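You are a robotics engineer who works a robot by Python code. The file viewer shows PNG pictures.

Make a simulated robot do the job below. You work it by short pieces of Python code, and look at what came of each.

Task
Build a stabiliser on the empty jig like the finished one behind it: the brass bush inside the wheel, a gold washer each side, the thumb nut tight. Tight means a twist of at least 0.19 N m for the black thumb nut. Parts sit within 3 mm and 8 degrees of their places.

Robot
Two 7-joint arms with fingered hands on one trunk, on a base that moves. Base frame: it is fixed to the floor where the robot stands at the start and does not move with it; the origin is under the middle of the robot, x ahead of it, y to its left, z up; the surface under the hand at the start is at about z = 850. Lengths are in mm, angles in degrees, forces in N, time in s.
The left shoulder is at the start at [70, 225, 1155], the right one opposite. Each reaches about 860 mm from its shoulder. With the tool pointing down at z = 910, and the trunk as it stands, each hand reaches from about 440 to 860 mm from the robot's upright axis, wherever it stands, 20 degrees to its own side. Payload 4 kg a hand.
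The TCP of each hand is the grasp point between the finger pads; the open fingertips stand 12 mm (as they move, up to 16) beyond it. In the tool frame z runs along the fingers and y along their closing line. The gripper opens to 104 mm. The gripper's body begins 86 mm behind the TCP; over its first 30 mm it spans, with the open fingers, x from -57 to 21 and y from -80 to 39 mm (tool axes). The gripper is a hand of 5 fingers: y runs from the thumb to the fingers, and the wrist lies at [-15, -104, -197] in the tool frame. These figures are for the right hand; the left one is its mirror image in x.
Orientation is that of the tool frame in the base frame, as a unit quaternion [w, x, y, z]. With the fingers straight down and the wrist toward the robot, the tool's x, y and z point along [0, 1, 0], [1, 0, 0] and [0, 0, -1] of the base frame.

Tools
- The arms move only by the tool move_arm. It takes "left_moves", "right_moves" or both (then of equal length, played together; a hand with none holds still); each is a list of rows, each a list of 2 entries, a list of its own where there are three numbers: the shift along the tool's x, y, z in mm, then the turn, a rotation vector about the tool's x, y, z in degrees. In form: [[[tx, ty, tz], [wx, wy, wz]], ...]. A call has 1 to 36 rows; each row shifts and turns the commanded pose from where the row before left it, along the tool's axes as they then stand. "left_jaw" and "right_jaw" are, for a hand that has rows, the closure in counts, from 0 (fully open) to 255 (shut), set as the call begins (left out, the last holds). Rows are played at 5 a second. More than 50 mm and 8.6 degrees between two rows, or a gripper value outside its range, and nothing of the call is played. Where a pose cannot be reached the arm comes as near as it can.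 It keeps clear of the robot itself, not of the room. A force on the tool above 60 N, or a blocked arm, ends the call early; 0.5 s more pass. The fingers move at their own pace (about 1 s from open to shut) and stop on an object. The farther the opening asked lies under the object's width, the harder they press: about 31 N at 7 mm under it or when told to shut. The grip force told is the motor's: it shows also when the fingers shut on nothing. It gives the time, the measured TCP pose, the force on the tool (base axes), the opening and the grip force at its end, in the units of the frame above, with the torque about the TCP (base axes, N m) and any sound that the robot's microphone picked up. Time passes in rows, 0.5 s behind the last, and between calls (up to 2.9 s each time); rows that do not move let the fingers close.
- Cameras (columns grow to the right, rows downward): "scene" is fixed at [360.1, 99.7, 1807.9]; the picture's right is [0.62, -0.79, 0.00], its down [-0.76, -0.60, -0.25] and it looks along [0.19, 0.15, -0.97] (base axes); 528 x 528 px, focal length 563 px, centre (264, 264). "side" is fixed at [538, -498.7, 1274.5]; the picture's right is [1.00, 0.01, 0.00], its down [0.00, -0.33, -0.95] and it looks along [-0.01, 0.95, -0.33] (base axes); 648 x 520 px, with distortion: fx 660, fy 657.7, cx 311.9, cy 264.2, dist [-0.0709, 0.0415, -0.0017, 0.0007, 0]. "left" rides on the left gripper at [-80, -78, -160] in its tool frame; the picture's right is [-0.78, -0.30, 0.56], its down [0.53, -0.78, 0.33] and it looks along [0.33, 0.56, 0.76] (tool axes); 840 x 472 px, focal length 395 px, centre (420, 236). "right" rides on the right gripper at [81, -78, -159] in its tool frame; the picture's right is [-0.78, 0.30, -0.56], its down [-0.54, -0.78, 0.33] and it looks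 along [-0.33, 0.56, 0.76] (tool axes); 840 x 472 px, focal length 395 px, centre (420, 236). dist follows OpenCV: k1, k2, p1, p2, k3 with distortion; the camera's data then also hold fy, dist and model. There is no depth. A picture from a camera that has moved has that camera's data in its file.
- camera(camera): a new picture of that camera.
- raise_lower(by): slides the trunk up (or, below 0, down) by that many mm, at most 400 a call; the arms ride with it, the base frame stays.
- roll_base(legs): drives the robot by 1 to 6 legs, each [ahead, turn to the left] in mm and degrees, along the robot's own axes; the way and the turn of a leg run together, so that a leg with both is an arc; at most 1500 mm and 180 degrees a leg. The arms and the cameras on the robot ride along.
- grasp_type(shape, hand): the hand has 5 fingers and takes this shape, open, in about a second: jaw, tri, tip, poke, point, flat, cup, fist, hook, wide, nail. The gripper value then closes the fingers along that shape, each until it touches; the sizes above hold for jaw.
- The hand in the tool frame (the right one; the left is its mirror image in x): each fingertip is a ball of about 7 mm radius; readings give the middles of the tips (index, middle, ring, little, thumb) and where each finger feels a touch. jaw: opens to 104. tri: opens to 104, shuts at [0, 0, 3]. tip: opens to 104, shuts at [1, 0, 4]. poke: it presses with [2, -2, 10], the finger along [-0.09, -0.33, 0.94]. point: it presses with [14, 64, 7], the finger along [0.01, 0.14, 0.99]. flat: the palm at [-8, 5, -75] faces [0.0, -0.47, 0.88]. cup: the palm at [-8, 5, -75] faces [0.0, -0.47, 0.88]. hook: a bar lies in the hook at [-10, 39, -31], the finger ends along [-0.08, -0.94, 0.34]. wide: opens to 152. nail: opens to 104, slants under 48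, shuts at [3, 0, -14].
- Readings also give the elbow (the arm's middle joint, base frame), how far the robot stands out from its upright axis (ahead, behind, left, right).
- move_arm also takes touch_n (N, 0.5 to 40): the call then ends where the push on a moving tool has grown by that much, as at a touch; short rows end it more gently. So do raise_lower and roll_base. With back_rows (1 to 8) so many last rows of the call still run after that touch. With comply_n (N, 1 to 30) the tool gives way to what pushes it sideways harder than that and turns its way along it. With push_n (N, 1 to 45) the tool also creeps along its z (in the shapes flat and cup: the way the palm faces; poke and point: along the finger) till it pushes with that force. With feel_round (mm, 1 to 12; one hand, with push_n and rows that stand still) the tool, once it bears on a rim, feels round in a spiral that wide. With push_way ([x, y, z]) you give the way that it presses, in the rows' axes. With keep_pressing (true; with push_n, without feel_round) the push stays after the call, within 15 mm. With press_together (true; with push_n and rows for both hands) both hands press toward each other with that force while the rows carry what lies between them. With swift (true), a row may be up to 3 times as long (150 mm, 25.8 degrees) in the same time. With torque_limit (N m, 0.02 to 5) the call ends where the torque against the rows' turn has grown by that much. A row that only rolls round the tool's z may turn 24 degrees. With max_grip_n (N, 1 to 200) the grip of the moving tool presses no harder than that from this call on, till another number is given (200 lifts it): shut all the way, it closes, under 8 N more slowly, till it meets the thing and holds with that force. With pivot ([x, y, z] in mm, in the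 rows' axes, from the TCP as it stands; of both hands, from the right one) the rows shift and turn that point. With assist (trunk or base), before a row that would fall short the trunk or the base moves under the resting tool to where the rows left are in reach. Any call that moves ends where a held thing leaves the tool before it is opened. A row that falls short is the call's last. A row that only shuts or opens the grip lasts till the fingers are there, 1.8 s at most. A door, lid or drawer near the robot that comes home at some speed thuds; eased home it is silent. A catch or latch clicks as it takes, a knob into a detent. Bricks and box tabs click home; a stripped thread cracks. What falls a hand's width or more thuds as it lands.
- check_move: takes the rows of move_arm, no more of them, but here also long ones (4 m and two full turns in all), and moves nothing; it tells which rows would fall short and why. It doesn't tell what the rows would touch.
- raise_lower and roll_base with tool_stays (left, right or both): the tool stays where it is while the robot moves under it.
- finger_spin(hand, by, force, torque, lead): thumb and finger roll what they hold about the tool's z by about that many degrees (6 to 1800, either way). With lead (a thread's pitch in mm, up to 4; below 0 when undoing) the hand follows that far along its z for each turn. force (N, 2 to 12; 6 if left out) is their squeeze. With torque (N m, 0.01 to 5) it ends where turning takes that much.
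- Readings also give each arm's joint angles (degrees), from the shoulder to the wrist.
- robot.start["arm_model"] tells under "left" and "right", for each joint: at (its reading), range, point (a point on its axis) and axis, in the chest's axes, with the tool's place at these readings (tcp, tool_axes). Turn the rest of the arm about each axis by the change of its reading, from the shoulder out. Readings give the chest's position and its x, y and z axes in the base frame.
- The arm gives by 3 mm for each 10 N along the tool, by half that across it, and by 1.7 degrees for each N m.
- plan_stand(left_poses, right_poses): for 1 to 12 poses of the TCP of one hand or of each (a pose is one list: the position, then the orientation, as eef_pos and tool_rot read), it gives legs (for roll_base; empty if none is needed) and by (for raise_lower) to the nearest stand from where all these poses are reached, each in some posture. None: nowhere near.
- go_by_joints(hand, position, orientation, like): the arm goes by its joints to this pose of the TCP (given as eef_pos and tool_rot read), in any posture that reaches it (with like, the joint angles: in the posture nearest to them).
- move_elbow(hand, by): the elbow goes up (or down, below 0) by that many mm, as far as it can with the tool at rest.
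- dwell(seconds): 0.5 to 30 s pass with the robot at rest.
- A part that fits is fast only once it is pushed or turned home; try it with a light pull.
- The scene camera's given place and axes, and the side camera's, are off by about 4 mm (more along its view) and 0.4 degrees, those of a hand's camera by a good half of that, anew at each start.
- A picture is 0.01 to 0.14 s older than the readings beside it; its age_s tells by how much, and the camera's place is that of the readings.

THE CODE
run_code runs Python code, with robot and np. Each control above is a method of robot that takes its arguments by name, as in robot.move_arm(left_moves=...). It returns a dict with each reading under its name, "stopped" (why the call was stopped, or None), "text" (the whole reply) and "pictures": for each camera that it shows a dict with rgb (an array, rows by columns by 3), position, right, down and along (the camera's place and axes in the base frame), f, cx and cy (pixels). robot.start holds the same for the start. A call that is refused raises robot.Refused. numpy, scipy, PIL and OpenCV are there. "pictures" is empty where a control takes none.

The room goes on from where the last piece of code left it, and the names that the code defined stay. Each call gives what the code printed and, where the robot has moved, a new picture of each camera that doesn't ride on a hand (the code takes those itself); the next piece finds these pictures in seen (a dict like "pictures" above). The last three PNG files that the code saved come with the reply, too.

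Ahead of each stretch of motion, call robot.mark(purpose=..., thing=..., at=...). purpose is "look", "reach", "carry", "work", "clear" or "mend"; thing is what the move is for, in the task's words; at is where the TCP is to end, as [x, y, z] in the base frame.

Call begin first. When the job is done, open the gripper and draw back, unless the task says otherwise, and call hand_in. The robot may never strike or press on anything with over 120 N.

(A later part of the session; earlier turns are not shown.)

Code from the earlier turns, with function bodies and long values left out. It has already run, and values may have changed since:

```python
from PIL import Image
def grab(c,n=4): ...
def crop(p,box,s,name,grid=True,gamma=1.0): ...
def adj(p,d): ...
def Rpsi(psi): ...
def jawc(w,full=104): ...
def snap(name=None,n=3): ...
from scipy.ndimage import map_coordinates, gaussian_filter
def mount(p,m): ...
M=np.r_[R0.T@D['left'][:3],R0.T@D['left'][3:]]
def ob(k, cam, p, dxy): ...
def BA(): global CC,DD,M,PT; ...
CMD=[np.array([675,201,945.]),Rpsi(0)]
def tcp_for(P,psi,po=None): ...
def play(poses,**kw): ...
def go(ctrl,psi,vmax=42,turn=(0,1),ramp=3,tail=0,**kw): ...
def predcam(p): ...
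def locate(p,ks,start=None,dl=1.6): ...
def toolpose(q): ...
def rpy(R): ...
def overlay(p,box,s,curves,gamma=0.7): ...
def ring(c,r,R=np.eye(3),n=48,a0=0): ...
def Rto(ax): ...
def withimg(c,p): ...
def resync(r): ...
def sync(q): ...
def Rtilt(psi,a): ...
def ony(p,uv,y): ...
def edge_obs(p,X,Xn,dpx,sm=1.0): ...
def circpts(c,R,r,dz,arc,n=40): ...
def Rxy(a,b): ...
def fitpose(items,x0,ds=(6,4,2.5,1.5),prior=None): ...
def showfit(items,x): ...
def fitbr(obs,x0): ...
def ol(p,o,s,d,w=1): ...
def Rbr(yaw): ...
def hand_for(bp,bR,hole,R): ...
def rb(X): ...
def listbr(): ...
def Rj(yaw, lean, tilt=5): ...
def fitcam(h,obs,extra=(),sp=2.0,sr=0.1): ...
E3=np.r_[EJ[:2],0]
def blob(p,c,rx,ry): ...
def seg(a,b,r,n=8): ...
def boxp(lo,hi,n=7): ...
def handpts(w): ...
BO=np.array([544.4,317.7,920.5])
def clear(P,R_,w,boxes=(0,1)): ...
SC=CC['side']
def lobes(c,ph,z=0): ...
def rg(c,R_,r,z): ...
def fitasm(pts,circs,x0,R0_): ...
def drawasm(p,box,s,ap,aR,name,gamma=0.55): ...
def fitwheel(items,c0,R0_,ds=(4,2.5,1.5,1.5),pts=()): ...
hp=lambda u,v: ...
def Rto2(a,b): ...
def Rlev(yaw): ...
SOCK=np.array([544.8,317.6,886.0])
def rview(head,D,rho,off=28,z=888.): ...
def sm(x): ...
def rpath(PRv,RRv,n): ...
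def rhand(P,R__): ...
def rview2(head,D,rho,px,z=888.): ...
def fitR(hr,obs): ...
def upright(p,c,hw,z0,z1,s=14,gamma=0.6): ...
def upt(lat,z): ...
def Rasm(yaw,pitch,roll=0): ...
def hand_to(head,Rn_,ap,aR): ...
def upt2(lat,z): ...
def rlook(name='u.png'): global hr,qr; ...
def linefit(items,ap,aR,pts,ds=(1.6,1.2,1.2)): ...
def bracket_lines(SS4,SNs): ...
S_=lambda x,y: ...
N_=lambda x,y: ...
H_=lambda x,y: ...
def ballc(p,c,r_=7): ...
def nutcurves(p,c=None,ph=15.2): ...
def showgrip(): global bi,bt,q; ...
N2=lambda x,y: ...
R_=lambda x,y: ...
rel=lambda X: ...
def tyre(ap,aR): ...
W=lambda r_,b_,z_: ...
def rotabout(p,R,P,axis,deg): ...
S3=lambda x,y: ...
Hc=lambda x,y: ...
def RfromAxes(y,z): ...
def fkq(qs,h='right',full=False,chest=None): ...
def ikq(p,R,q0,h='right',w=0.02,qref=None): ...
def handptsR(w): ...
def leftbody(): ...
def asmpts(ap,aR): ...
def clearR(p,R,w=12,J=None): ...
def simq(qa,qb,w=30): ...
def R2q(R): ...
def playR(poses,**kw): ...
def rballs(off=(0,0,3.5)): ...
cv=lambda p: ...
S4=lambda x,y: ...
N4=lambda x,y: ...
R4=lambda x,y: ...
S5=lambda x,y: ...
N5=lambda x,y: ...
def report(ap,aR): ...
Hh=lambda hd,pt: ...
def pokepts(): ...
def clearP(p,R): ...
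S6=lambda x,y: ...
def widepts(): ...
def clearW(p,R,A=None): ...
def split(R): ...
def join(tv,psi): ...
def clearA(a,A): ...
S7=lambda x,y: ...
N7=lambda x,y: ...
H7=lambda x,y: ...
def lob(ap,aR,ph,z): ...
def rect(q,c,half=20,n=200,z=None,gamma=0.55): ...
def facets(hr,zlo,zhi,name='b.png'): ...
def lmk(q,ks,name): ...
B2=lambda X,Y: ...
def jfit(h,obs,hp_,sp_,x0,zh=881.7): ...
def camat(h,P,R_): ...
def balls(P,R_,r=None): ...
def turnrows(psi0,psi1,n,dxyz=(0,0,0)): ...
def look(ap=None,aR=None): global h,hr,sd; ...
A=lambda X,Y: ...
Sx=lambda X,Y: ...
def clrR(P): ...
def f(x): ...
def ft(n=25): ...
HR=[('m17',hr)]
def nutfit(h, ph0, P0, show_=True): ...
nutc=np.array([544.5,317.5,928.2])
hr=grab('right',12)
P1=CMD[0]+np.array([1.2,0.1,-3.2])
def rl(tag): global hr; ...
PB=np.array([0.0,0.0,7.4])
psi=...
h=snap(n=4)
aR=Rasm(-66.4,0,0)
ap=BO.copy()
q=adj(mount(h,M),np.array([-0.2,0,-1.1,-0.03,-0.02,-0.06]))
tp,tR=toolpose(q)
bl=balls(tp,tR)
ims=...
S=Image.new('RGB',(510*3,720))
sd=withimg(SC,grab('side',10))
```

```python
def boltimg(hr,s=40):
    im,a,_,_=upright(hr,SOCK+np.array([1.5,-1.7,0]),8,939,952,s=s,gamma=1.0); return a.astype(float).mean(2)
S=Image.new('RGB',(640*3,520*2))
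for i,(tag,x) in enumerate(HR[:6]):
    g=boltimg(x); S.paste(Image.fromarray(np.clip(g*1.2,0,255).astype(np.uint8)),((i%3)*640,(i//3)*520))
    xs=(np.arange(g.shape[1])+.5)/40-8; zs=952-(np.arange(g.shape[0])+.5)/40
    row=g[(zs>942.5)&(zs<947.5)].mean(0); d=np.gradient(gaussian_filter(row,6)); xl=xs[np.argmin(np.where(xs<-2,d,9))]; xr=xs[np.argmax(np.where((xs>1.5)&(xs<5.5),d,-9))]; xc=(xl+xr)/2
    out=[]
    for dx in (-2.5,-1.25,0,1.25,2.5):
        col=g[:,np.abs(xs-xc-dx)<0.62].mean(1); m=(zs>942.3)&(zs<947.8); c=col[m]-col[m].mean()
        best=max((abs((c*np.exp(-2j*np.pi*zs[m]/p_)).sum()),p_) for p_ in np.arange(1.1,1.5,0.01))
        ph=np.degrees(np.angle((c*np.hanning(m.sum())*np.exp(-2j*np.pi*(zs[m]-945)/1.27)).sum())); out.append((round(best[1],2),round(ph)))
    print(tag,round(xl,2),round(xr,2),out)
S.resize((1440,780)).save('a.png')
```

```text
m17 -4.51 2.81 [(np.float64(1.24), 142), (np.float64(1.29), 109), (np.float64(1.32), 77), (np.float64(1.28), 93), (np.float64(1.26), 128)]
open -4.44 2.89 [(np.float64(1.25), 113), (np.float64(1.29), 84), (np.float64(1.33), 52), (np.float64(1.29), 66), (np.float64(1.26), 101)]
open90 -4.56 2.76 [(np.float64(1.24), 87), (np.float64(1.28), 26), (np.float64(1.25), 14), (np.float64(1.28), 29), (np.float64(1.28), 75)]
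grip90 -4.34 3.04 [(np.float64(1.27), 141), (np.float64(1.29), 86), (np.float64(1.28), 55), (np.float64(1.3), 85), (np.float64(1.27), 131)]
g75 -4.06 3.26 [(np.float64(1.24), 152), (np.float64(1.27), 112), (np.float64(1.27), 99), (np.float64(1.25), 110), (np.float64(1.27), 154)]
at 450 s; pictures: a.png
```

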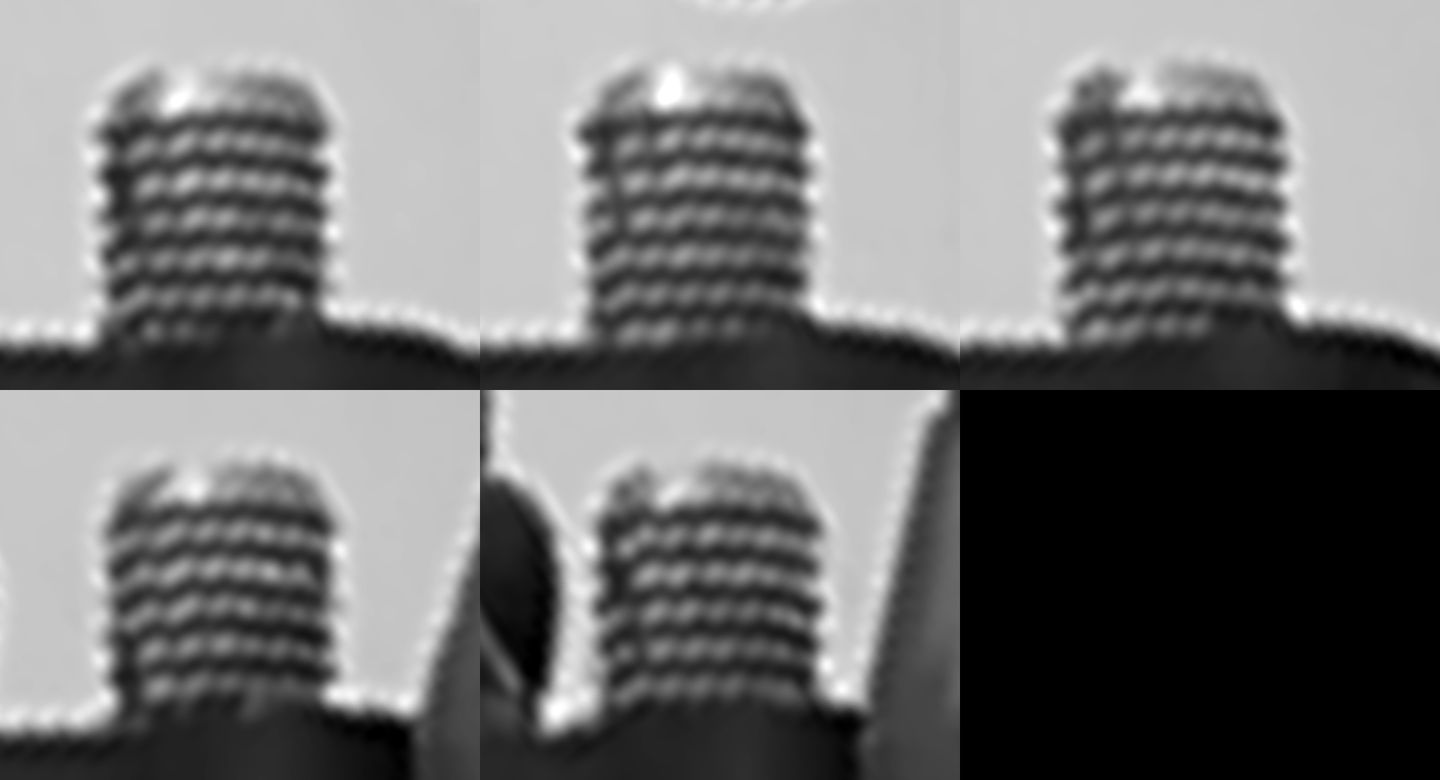

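```python
CMD[0]=np.array([544.6,317.2,936.0]); CMD[1]=Rpsi(76.5)
P1=np.array([544.5,317.5,936.3])
robot.mark(purpose='reach',thing='black thumb nut',at=[float(v) for v in P1])
ps=[(CMD[0],Rpsi(78)),(CMD[0],Rpsi(79)),(P1,Rpsi(79))]+[(P1,Rpsi(a_)) for a_ in (70,52,35,25,25)]
r=play(ps,left_jaw=jawc(41))
h=snap(n=4)
q=locate(h,['jD','p1','p4','mB'],dl=2.0); BX=lmk(q,['jD','p1','p3','p4','mB','jC'],'b.png')
tp,tR=toolpose(q); print(tp,rpy(tR)); bl=balls(tp,tR)
ims=[overlay(q,(385,255,470,375),6,[(lob(ap,np.eye(3),ph,11.4),'cyan'),(rg(ap,aR,3.4,22.1),'red')]+[(ballc(q,b_),'yellow') for b_ in bl],gamma=0.4) for ph in (-12,-7,-2)]
S=Image.new('RGB',(510*3,720))
for i,im in enumerate(ims): S.paste(im,(i*510,0))
S.save('a.png'); rl('open25').save('c.png')
```

```text
t 451.6 stop None | pos [544.2 317.7 935.7] rpy [ 0.32  0.34 24.65] F [0.2, 0.1, -0.6] T [-0.02, 0.0, 0.0] w 40.7 gf 0.0
    left_fingertips: [[-0.9, 27.5, 3.8], [8.1, -4.0, -47.3], [24.9, -6.1, -55.6], [37.4, -7.2, -62.0], [-0.5, -29.4, 3.6]]
    left joints allow a turn about the tool's z of: [220.0, -110.0]
   cmd [544.5 317.5 936.3] fk [544.13 317.43 936.33]
   jD [0.2  0.86] 0.08;   p1 [0.76 0.4 ] 0.06;   p4 [1.2  0.86] 0.14;   mB [1.21 2.01] 0.13;
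  d [-0.26 -0.77 -1.44  0.02 -0.01 -0.1 ] res 0.5983273941493508 tcp [544.63 317.8  935.23] cmd [544.5 317.5 936.3]
[544.1  318.19 935.35] [ 0.37  0.29 24.67]
at 452 s; pictures: scene, side, b.png, a.png, c.png
```

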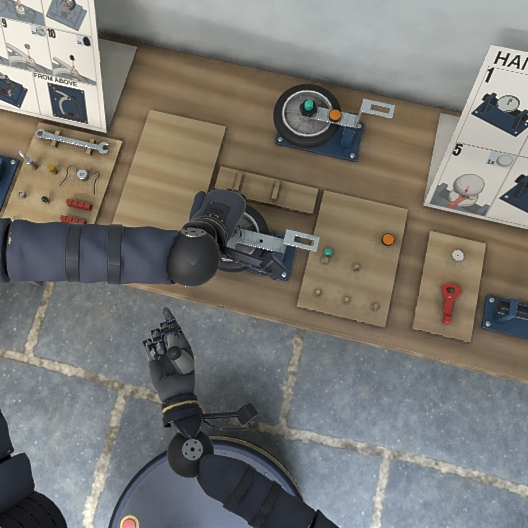

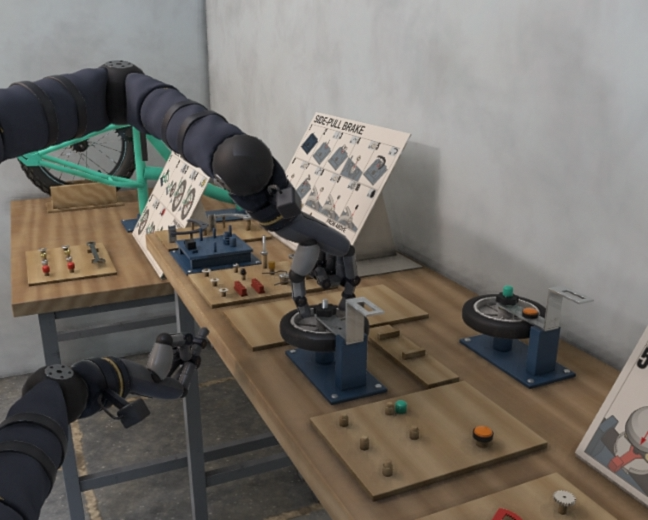

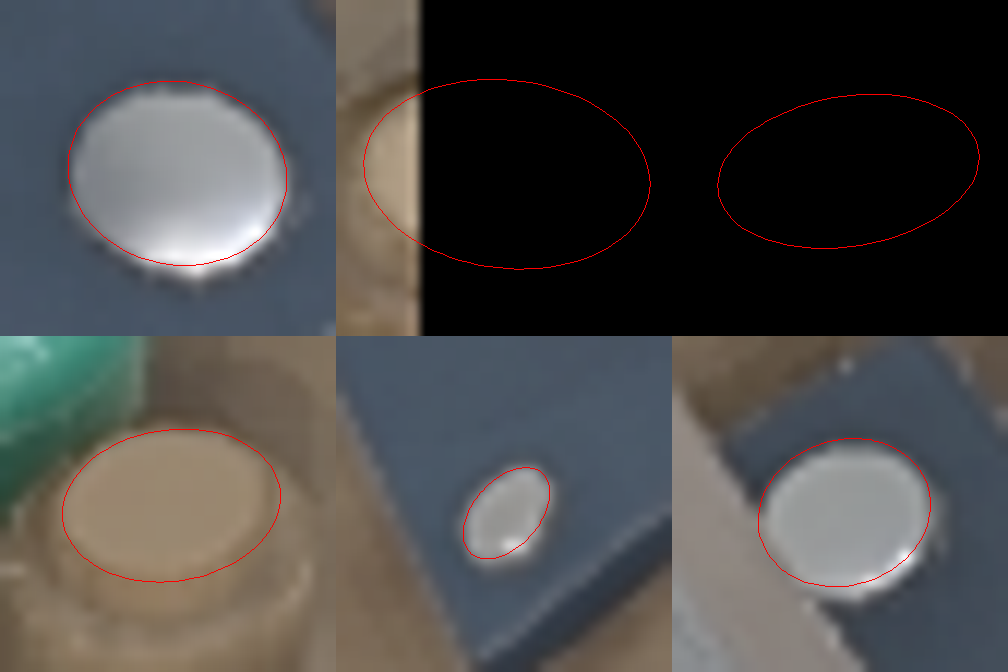

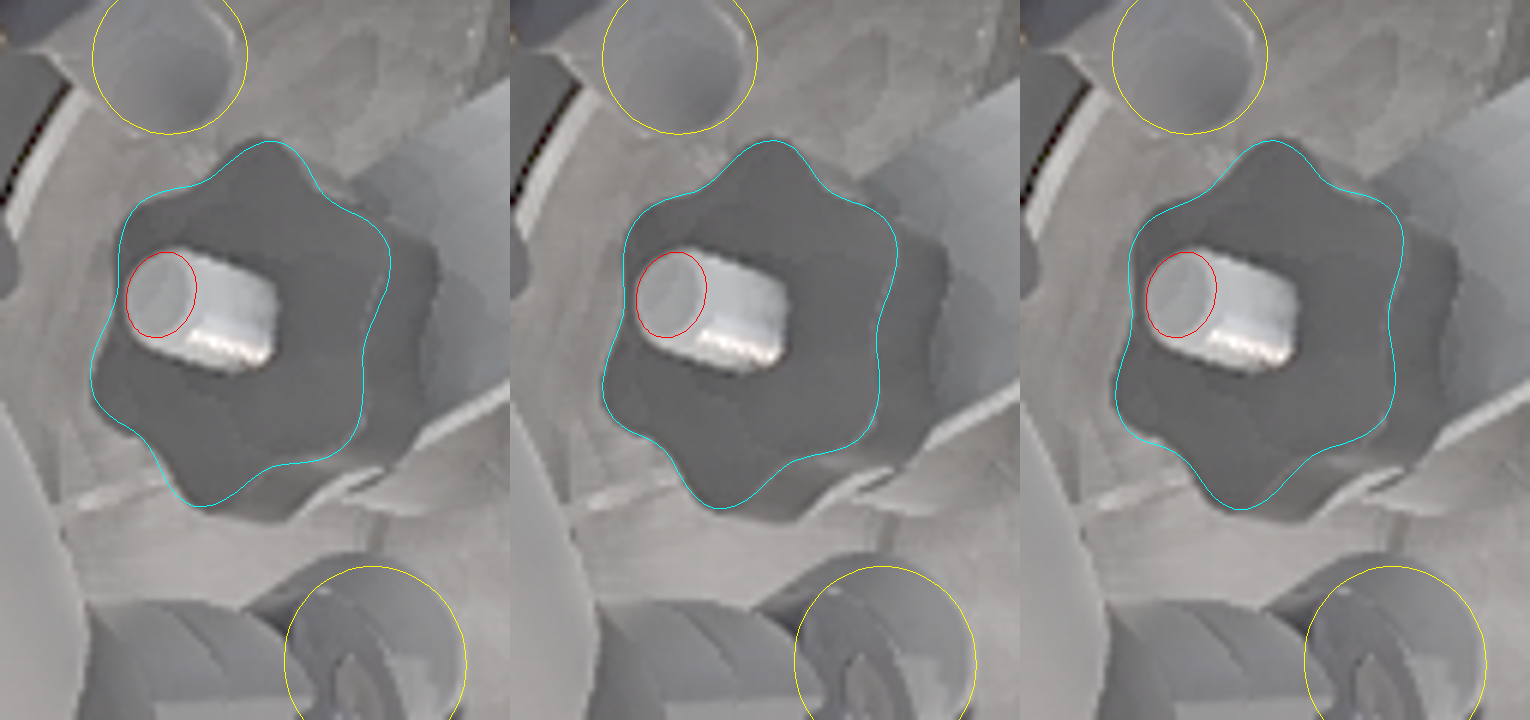

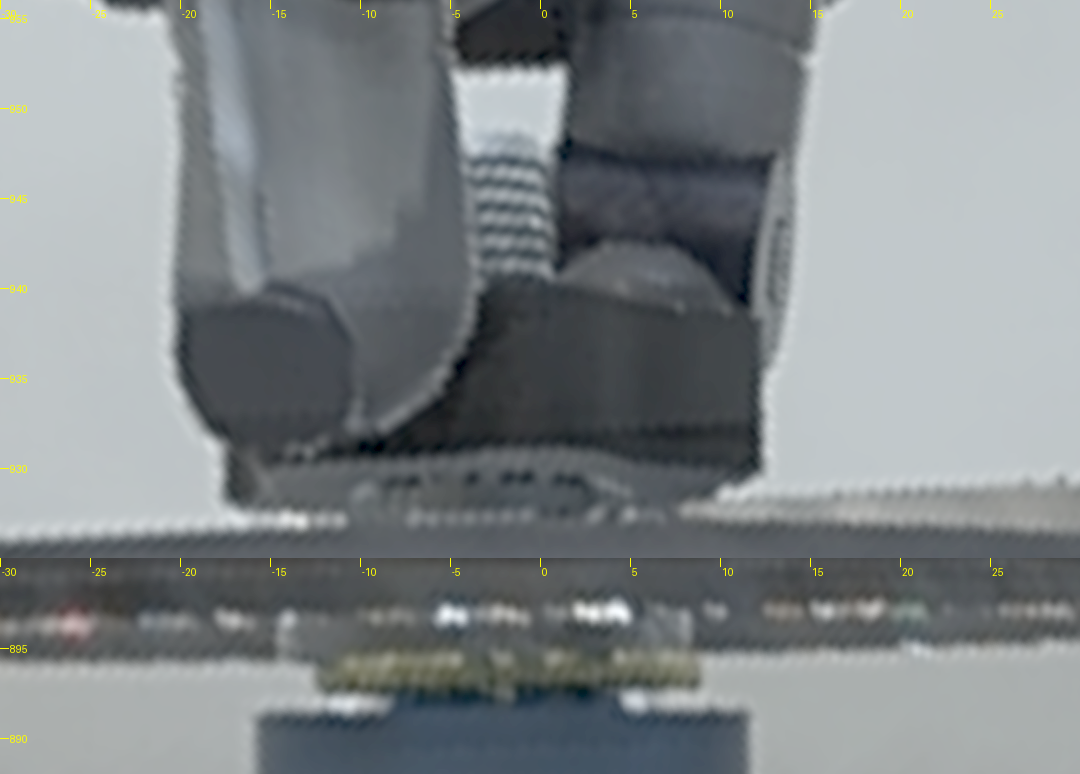

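```python
CMD[0]=tp.copy(); CMD[1]=Rpsi(24.7)
P1=np.array([544.6,317.6,935.6])
r=play([(P1,CMD[1])]*2,left_jaw=jawc(34))
r=play([(P1,CMD[1])]*4,left_jaw=jawc(14),max_grip_n=13)
robot.mark(purpose='work',thing='black thumb nut',at=[float(v) for v in P1])
ps=turnrows(24.7,20.7,2,0.5*E3+np.array([0,0,-0.9]))
c=ps[-1][0]+ps[-1][1]@PB
ps+=[(c-Rpsi(a_)@PB,Rpsi(a_)) for a_ in np.linspace(20.7,4.7,9)[1:]]
r=play(ps+[ps[-1]]*2,torque_limit=0.26)
look(); rl('g5').save('b.png')
```

```text
t 452.7 stop None | pos [543.9 318.9 936.5] rpy [ 0.23  0.28 25.01] F [0.0, 0.3, 1.2] T [-0.02, 0.06, -0.04] w 32.0 gf 0.0
    left_fingertips: [[0.3, 25.2, 4.0], [8.1, -4.0, -47.3], [24.3, -7.1, -55.5], [36.1, -8.3, -61.3], [0.1, -24.8, 2.9]]
    left joints allow a turn about the tool's z of: [220.0, -110.0]
   cmd [544.6 317.6 935.6] fk [544.81 317.72 937.62]
t 454.4 stop None | pos [543.6 318.7 936.1] rpy [ 0.19  0.12 25.16] F [-0.8, 2.0, 0.5] T [0.02, -0.03, 0.05] w 24.7 gf 12.4
    left_mean force: [-0.32, 1.1, 0.08]
    left_fingertips: [[0.5, 19.4, 4.4], [8.1, -3.9, -56.8], [24.8, -5.6, -64.1], [35.6, -6.9, -68.8], [-0.2, -20.9, 2.5]]
    left_touch: [[-0.9, 17.1, 4.3], -, -, -, [-0.2, -16.4, 3.6]]
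    left joints allow a turn about the tool's z of: [220.0, -110.0]
   cmd [544.6 317.6 935.6] fk [544.55 317.82 936.34]
t 457.1 stop None | pos [544.2 318.2 934.9] rpy [0.08 0.08 5.11] F [0.6, 0.7, 0.0] T [0.02, -0.02, 0.17] w 24.2 gf 13.2
    left_mean force: [0.05, 1.52, 0.31]
    left_fingertips: [[0.5, 19.4, 4.4], [8.0, -2.0, -58.8], [25.1, -4.9, -66.1], [36.8, -6.0, -70.6], [-2.5, -20.2, 3.5]]
    left_touch: [[0.0, 16.3, 3.7], -, -, -, [-2.7, -15.0, 2.8]]
    left joints allow a turn about the tool's z of: [200.0, -130.0]
   cmd [544.81 317.15 934.7 ] fk [544.87 318.01 936.41]
at 457 s; pictures: scene, side, a.png, c.png, b.png
```

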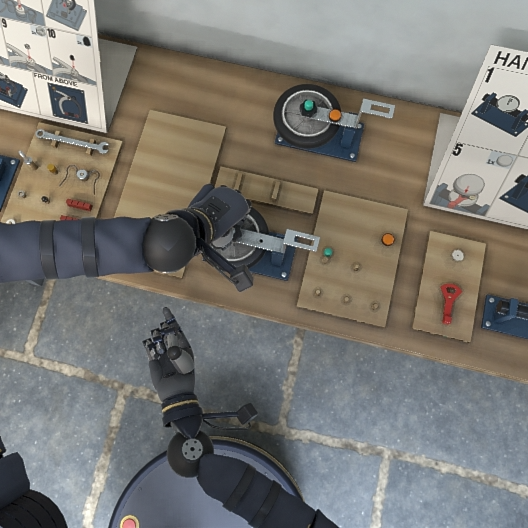

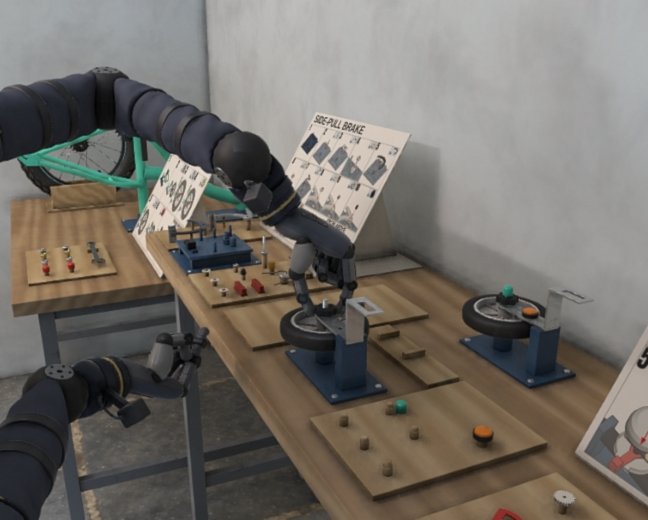

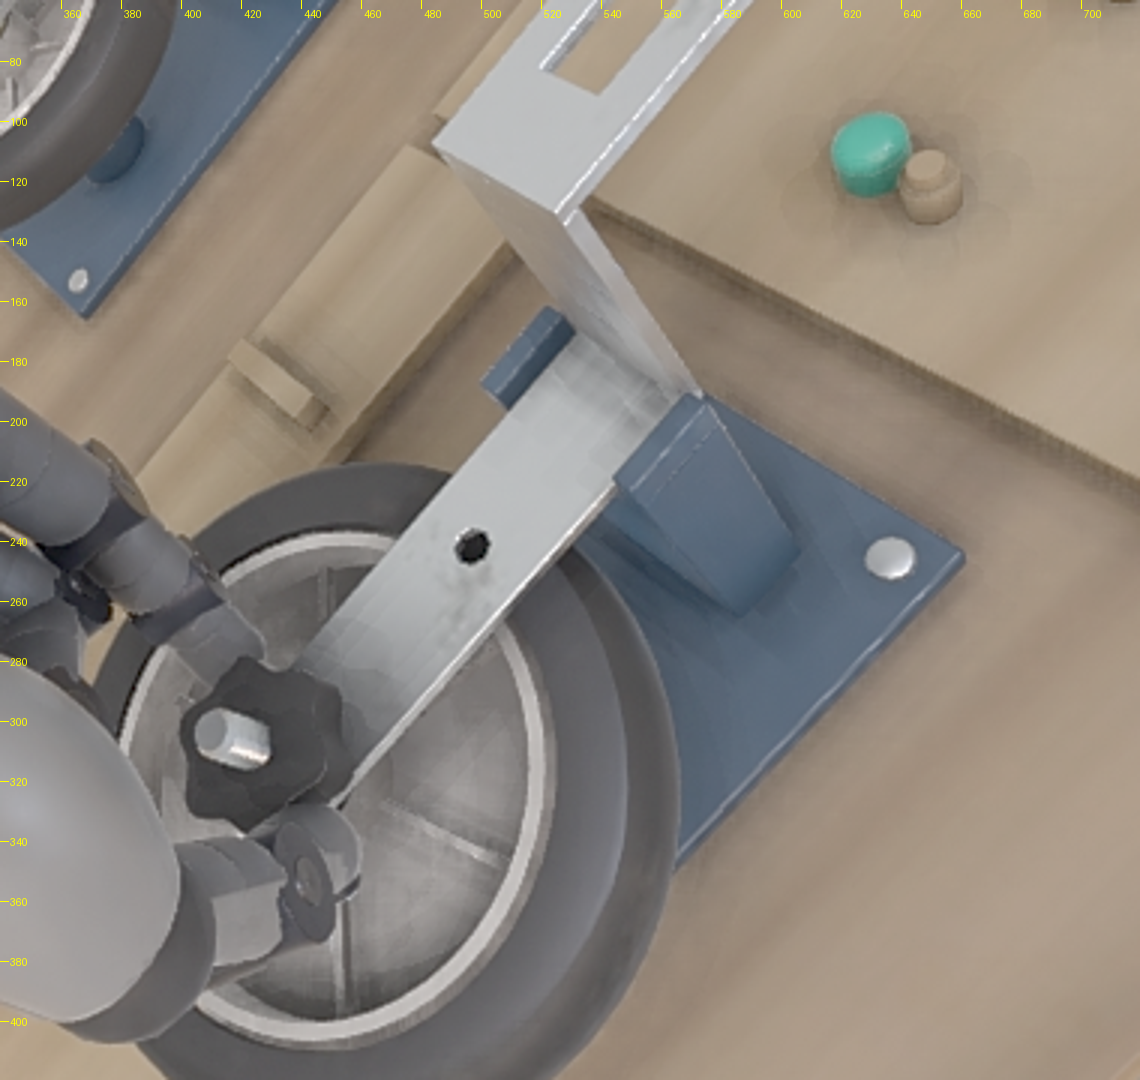

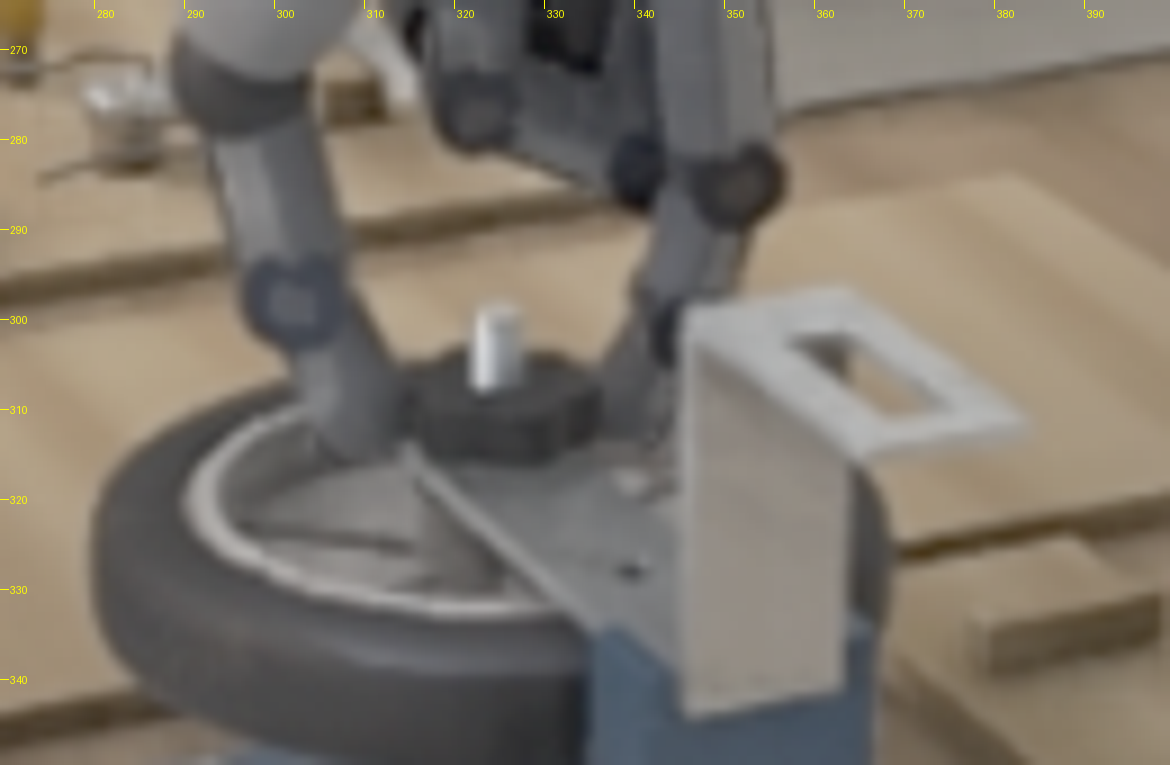

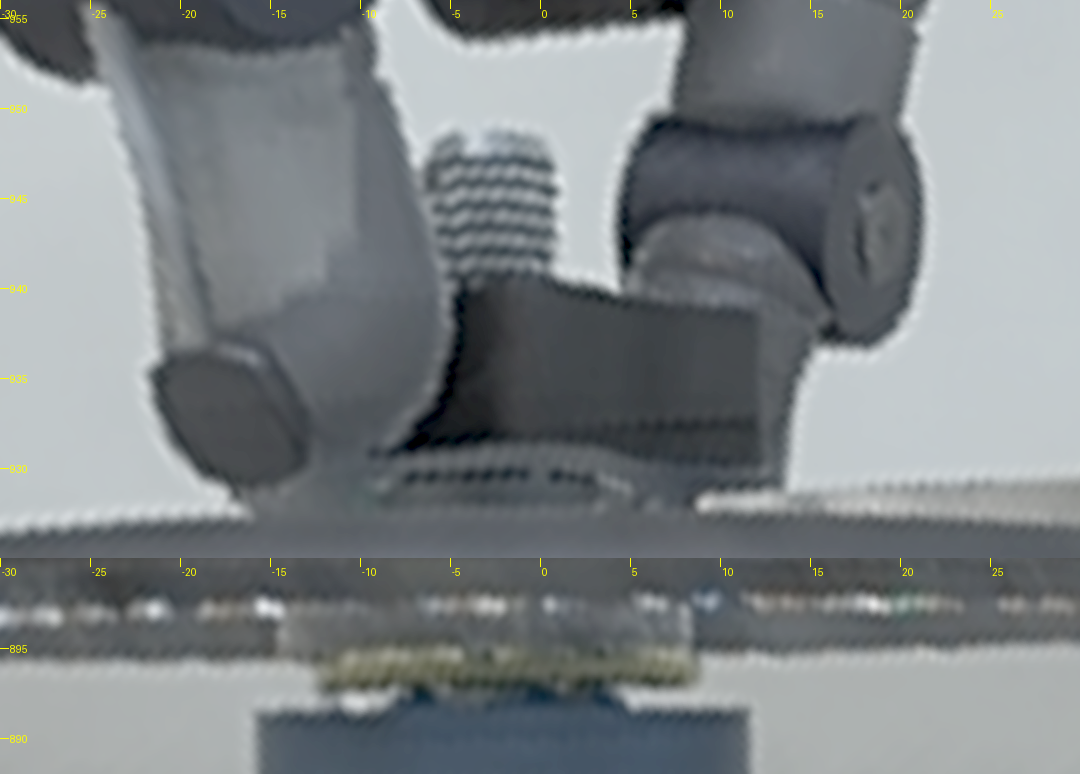

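```python
CMD[0]=np.array([544.7,317.3,934.9]); CMD[1]=Rpsi(4.7)
P1=np.array([544.9,317.0,936.6])
robot.mark(purpose='reach',thing='black thumb nut',at=[float(v) for v in P1])
ps=[(CMD[0],Rpsi(7)),(CMD[0],Rpsi(8)),(P1,Rpsi(10))]+[(P1,Rpsi(a_)) for a_ in (22,42,62,76,82,82)]
r=play(ps,left_jaw=jawc(41))
h=snap(n=4)
q=locate(h,['jC','mB'],dl=2.0); BX=lmk(q,['jC','mB'],'b.png')
tp,tR=toolpose(q); print(tp,rpy(tR)); bl=balls(tp,tR)
ims=[overlay(q,(385,255,470,375),6,[(lob(ap,np.eye(3),ph,11.4),'cyan'),(rg(ap,aR,3.4,22.1),'red')]+[(ballc(q,b_),'yellow') for b_ in bl],gamma=0.4) for ph in (-14,-9,-4)]
S=Image.new('RGB',(510*3,720))
for i,im in enumerate(ims): S.paste(im,(i*510,0))
S.save('a.png'); rl('open82').save('c.png')
```

```text
t 459.1 stop None | pos [544.5 316.5 936.5] rpy [ 0.11  0.12 82.32] F [0.5, 0.0, 0.1] T [0.03, -0.05, 0.04] w 41.9 gf 0.1
    left_fingertips: [[-0.4, 26.8, 3.7], [8.4, -4.1, -46.9], [25.0, -6.6, -55.4], [36.2, -8.0, -62.0], [0.5, -29.7, 2.4]]
    left joints allow a turn about the tool's z of: [280.0, -50.0]
   cmd [544.9 317.  936.6] fk [544.99 316.79 936.99]
   jC [0.42 1.31] 0.07;   mB [1.5  3.16] 0.07;
  d [-0.36 -1.04 -2.23 -0.03  0.02 -0.11] res 0.21482479523388065 tcp [545.24 316.75 935.53] cmd [544.9 317.  936.6]
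[544.78 316.4  935.52] [ 0.03  0.03 82.22]
at 459 s; pictures: scene, side, b.png, a.png, c.png
```

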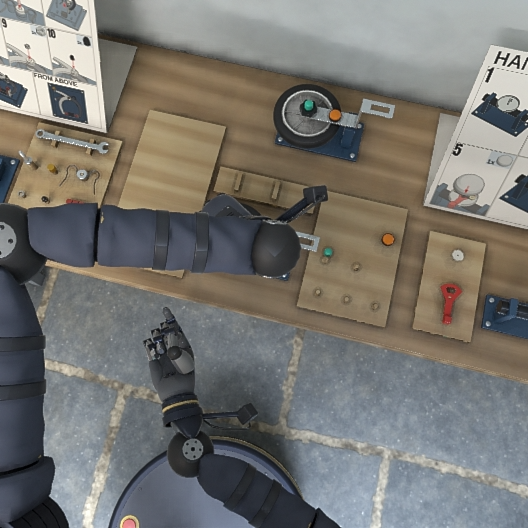

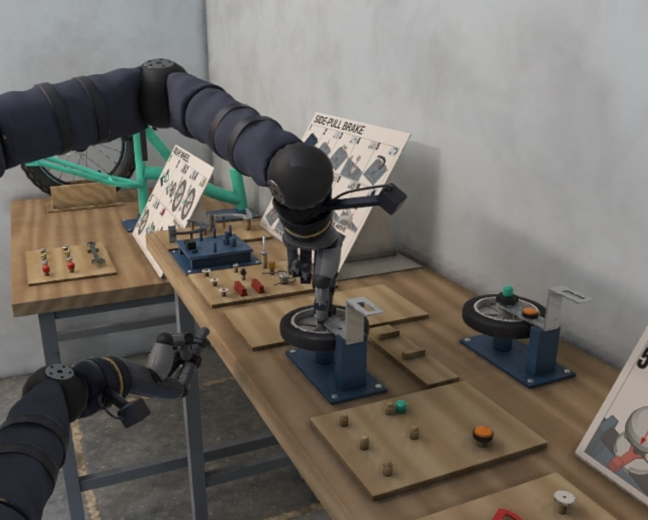

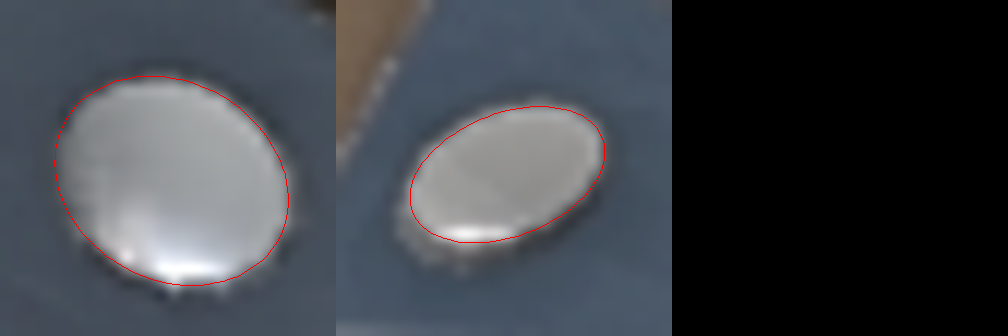

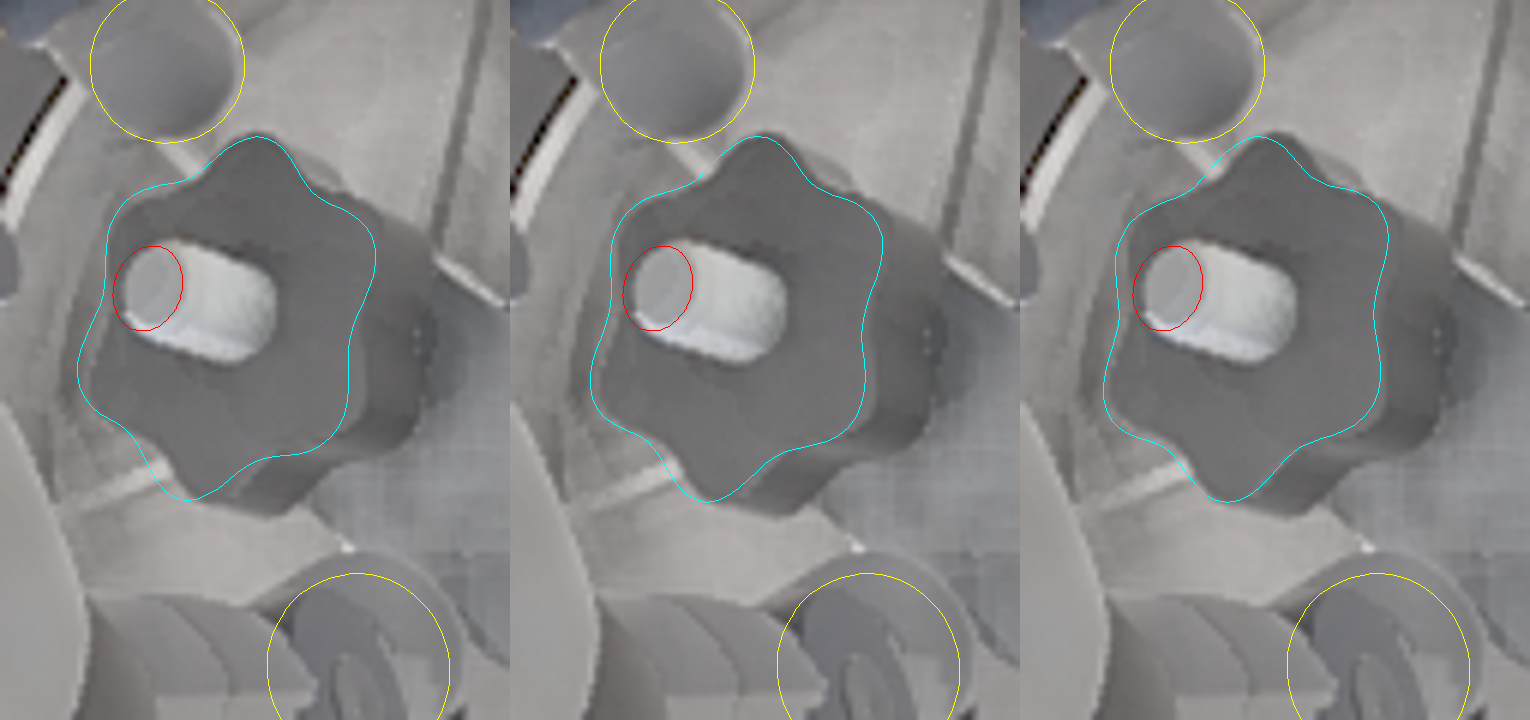

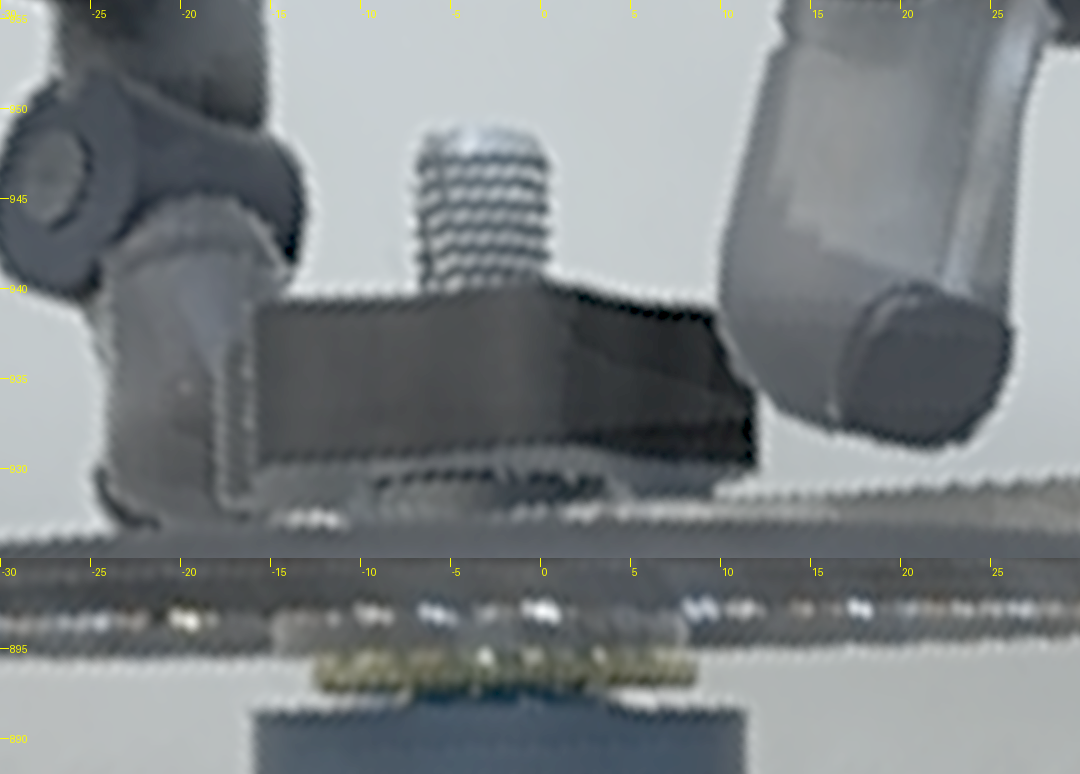

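```python
CMD[0]=tp.copy(); CMD[1]=Rpsi(82)
P1=CMD[0]+np.array([0.5,1.6,-0.2])
r=play([(P1,CMD[1])]*2,left_jaw=jawc(35))
r=play([(P1,CMD[1])]*5,left_jaw=jawc(14),max_grip_n=15)
h=snap(n=4); crop(h,(385,255,470,375),6,'a.png',gamma=0.4); rl('grip82').save('c.png')
```

```text
t 459.9 stop None | pos [545.2 317.3 936.9] rpy [ 0.11  0.12 82.2 ] F [-0.6, 0.2, 0.0] T [0.0, 0.03, 0.02] w 34.6 gf 0.0
    left_fingertips: [[-0.9, 22.2, 3.6], [9.7, -3.8, -48.5], [25.0, -6.6, -55.4], [35.4, -8.4, -62.4], [-0.3, -22.3, 3.2]]
    left_touch: [[0.6, 15.7, 3.4], -, -, -, [0.3, -16.5, 2.6]]
    left joints allow a turn about the tool's z of: [280.0, -50.0]
   cmd [545.28 318.   935.32] fk [546.06 318.91 936.68]
t 461.7 stop None | pos [545.2 317.4 937. ] rpy [ 0.11  0.12 82.2 ] F [0.6, -1.0, 0.8] T [-0.04, 0.03, 0.02] w 27.4 gf 6.7
    left_mean force: [0.38, -0.87, -0.07]
    left_fingertips: [[-1.5, 20.7, 3.3], [9.5, -2.8, -58.2], [25.1, -7.0, -65.1], [37.7, -6.0, -70.4], [-0.9, -21.8, 3.0]]
    left_touch: [[0.1, 14.9, 3.8], -, -, -, [0.5, -15.5, 2.9]]
    left joints allow a turn about the tool's z of: [280.0, -50.0]
   cmd [545.28 318.   935.32] fk [545.92 319.06 936.68]
at 462 s; pictures: scene, side, a.png, c.png
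```

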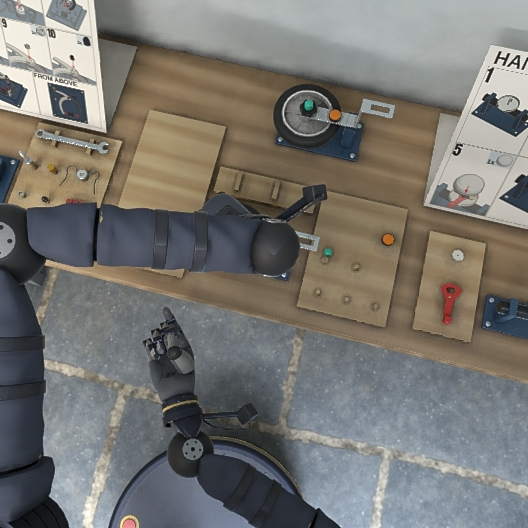

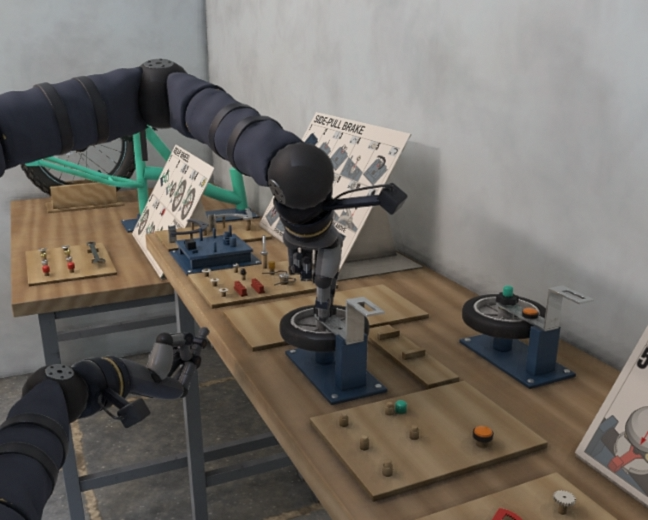

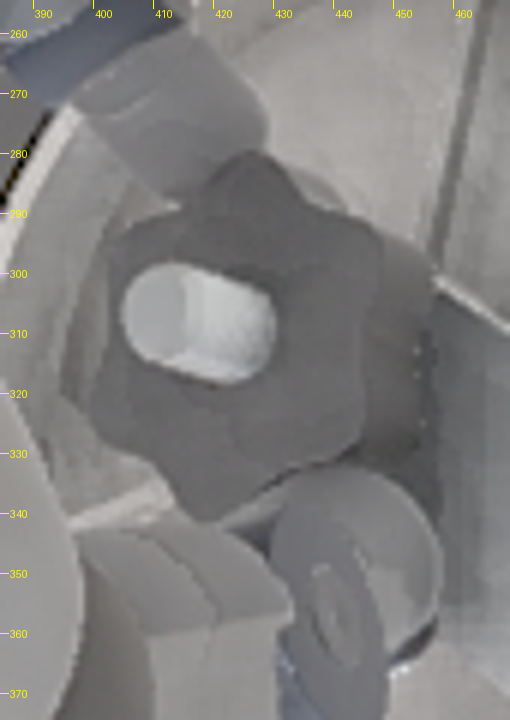

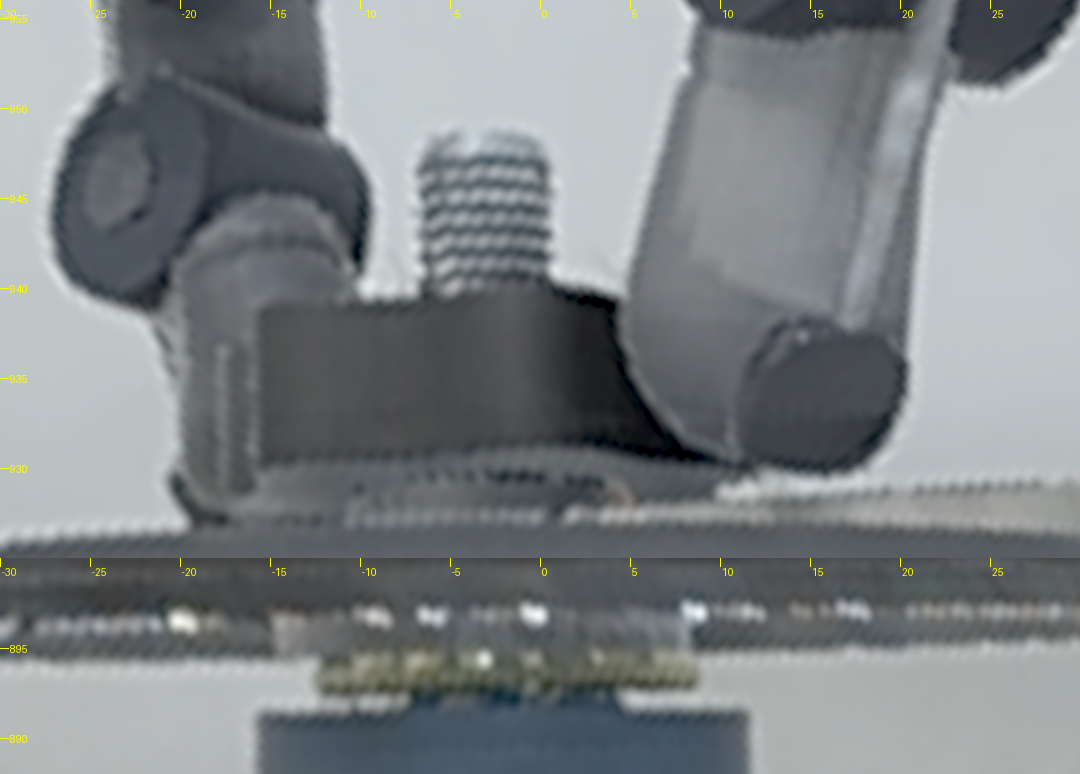

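```python
P1=CMD[0]+np.array([0.1,-0.3,-0.3])
r=play([(P1,CMD[1])]*4,left_jaw=jawc(11),max_grip_n=18)
```

```text
t 462.7 stop None | pos [545.3 317.4 936.9] rpy [ 0.11  0.12 82.2 ] F [0.4, -0.3, 0.5] T [-0.01, -0.03, -0.01] w 27.6 gf 7.9
    left_mean force: [0.49, -1.15, 0.06]
    left_fingertips: [[-1.5, 20.7, 3.3], [9.9, -1.8, -59.2], [25.0, -4.8, -65.1], [37.0, -4.2, -70.5], [-0.4, -22.0, 3.1]]
    left_touch: [[0.9, 15.7, 3.3], -, -, -, [1.0, -15.6, 2.6]]
    left joints allow a turn about the tool's z of: [280.0, -50.0]
   cmd [545.38 317.7  935.02] fk [546.   319.06 936.63]
at 463 s; pictures: scene, side
```

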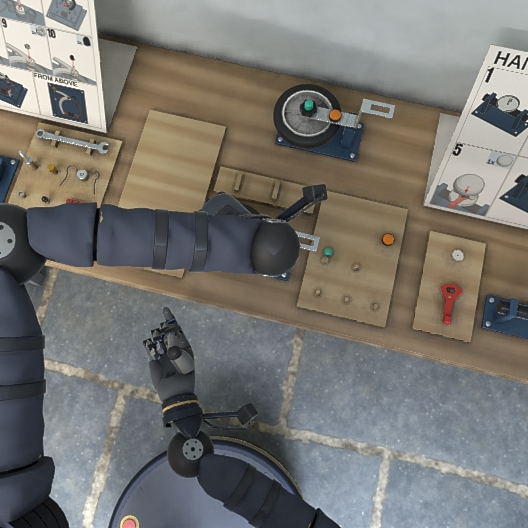

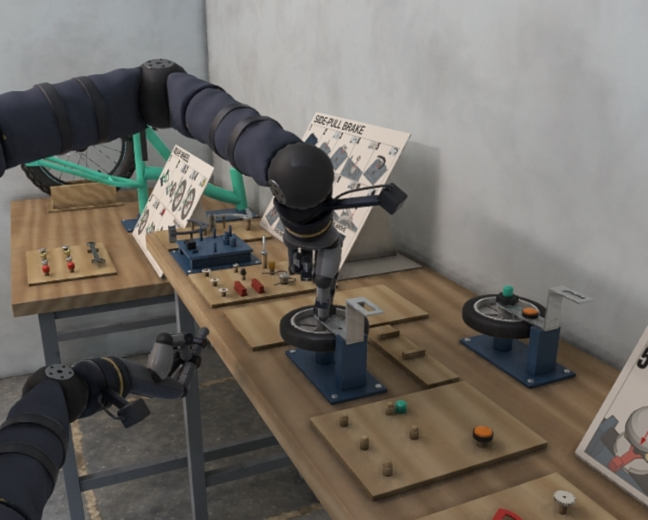

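```python
robot.mark(purpose='work',thing='black thumb nut',at=[float(v) for v in CMD[0]])
ps=turnrows(82,70,6,1.0*Rpsi(76)[:,0]+np.array([0,-0.3,-0.6]))
r=play(ps+[ps[-1]]*2,left_jaw=jawc(15),max_grip_n=18,torque_limit=0.27)
h=snap(n=4); crop(h,(385,255,470,375),6,'a.png',gamma=0.4); rl('g70').save('c.png')
```

```text
t 464.6 stop None | pos [545.6 318.5 936.5] rpy [ 0.21  0.15 70.55] F [1.2, -1.2, 1.1] T [-0.02, 0.0, 0.05] w 26.1 gf 17.9
    left_mean force: [0.56, -0.63, 0.19]
    left_fingertips: [[0.2, 18.6, 4.5], [9.9, -1.8, -59.2], [25.0, -4.8, -65.1], [37.0, -4.2, -70.5], [-1.8, -20.6, 3.5]]
    left_touch: [[0.3, 14.9, 4.4], -, -, -, [-2.1, -17.0, 3.4]]
    left joints allow a turn about the tool's z of: [270.0, -70.0]
   cmd [544.41 317.64 934.42] fk [545.4  318.71 936.05]
at 465 s; pictures: scene, side, a.png, c.png
```

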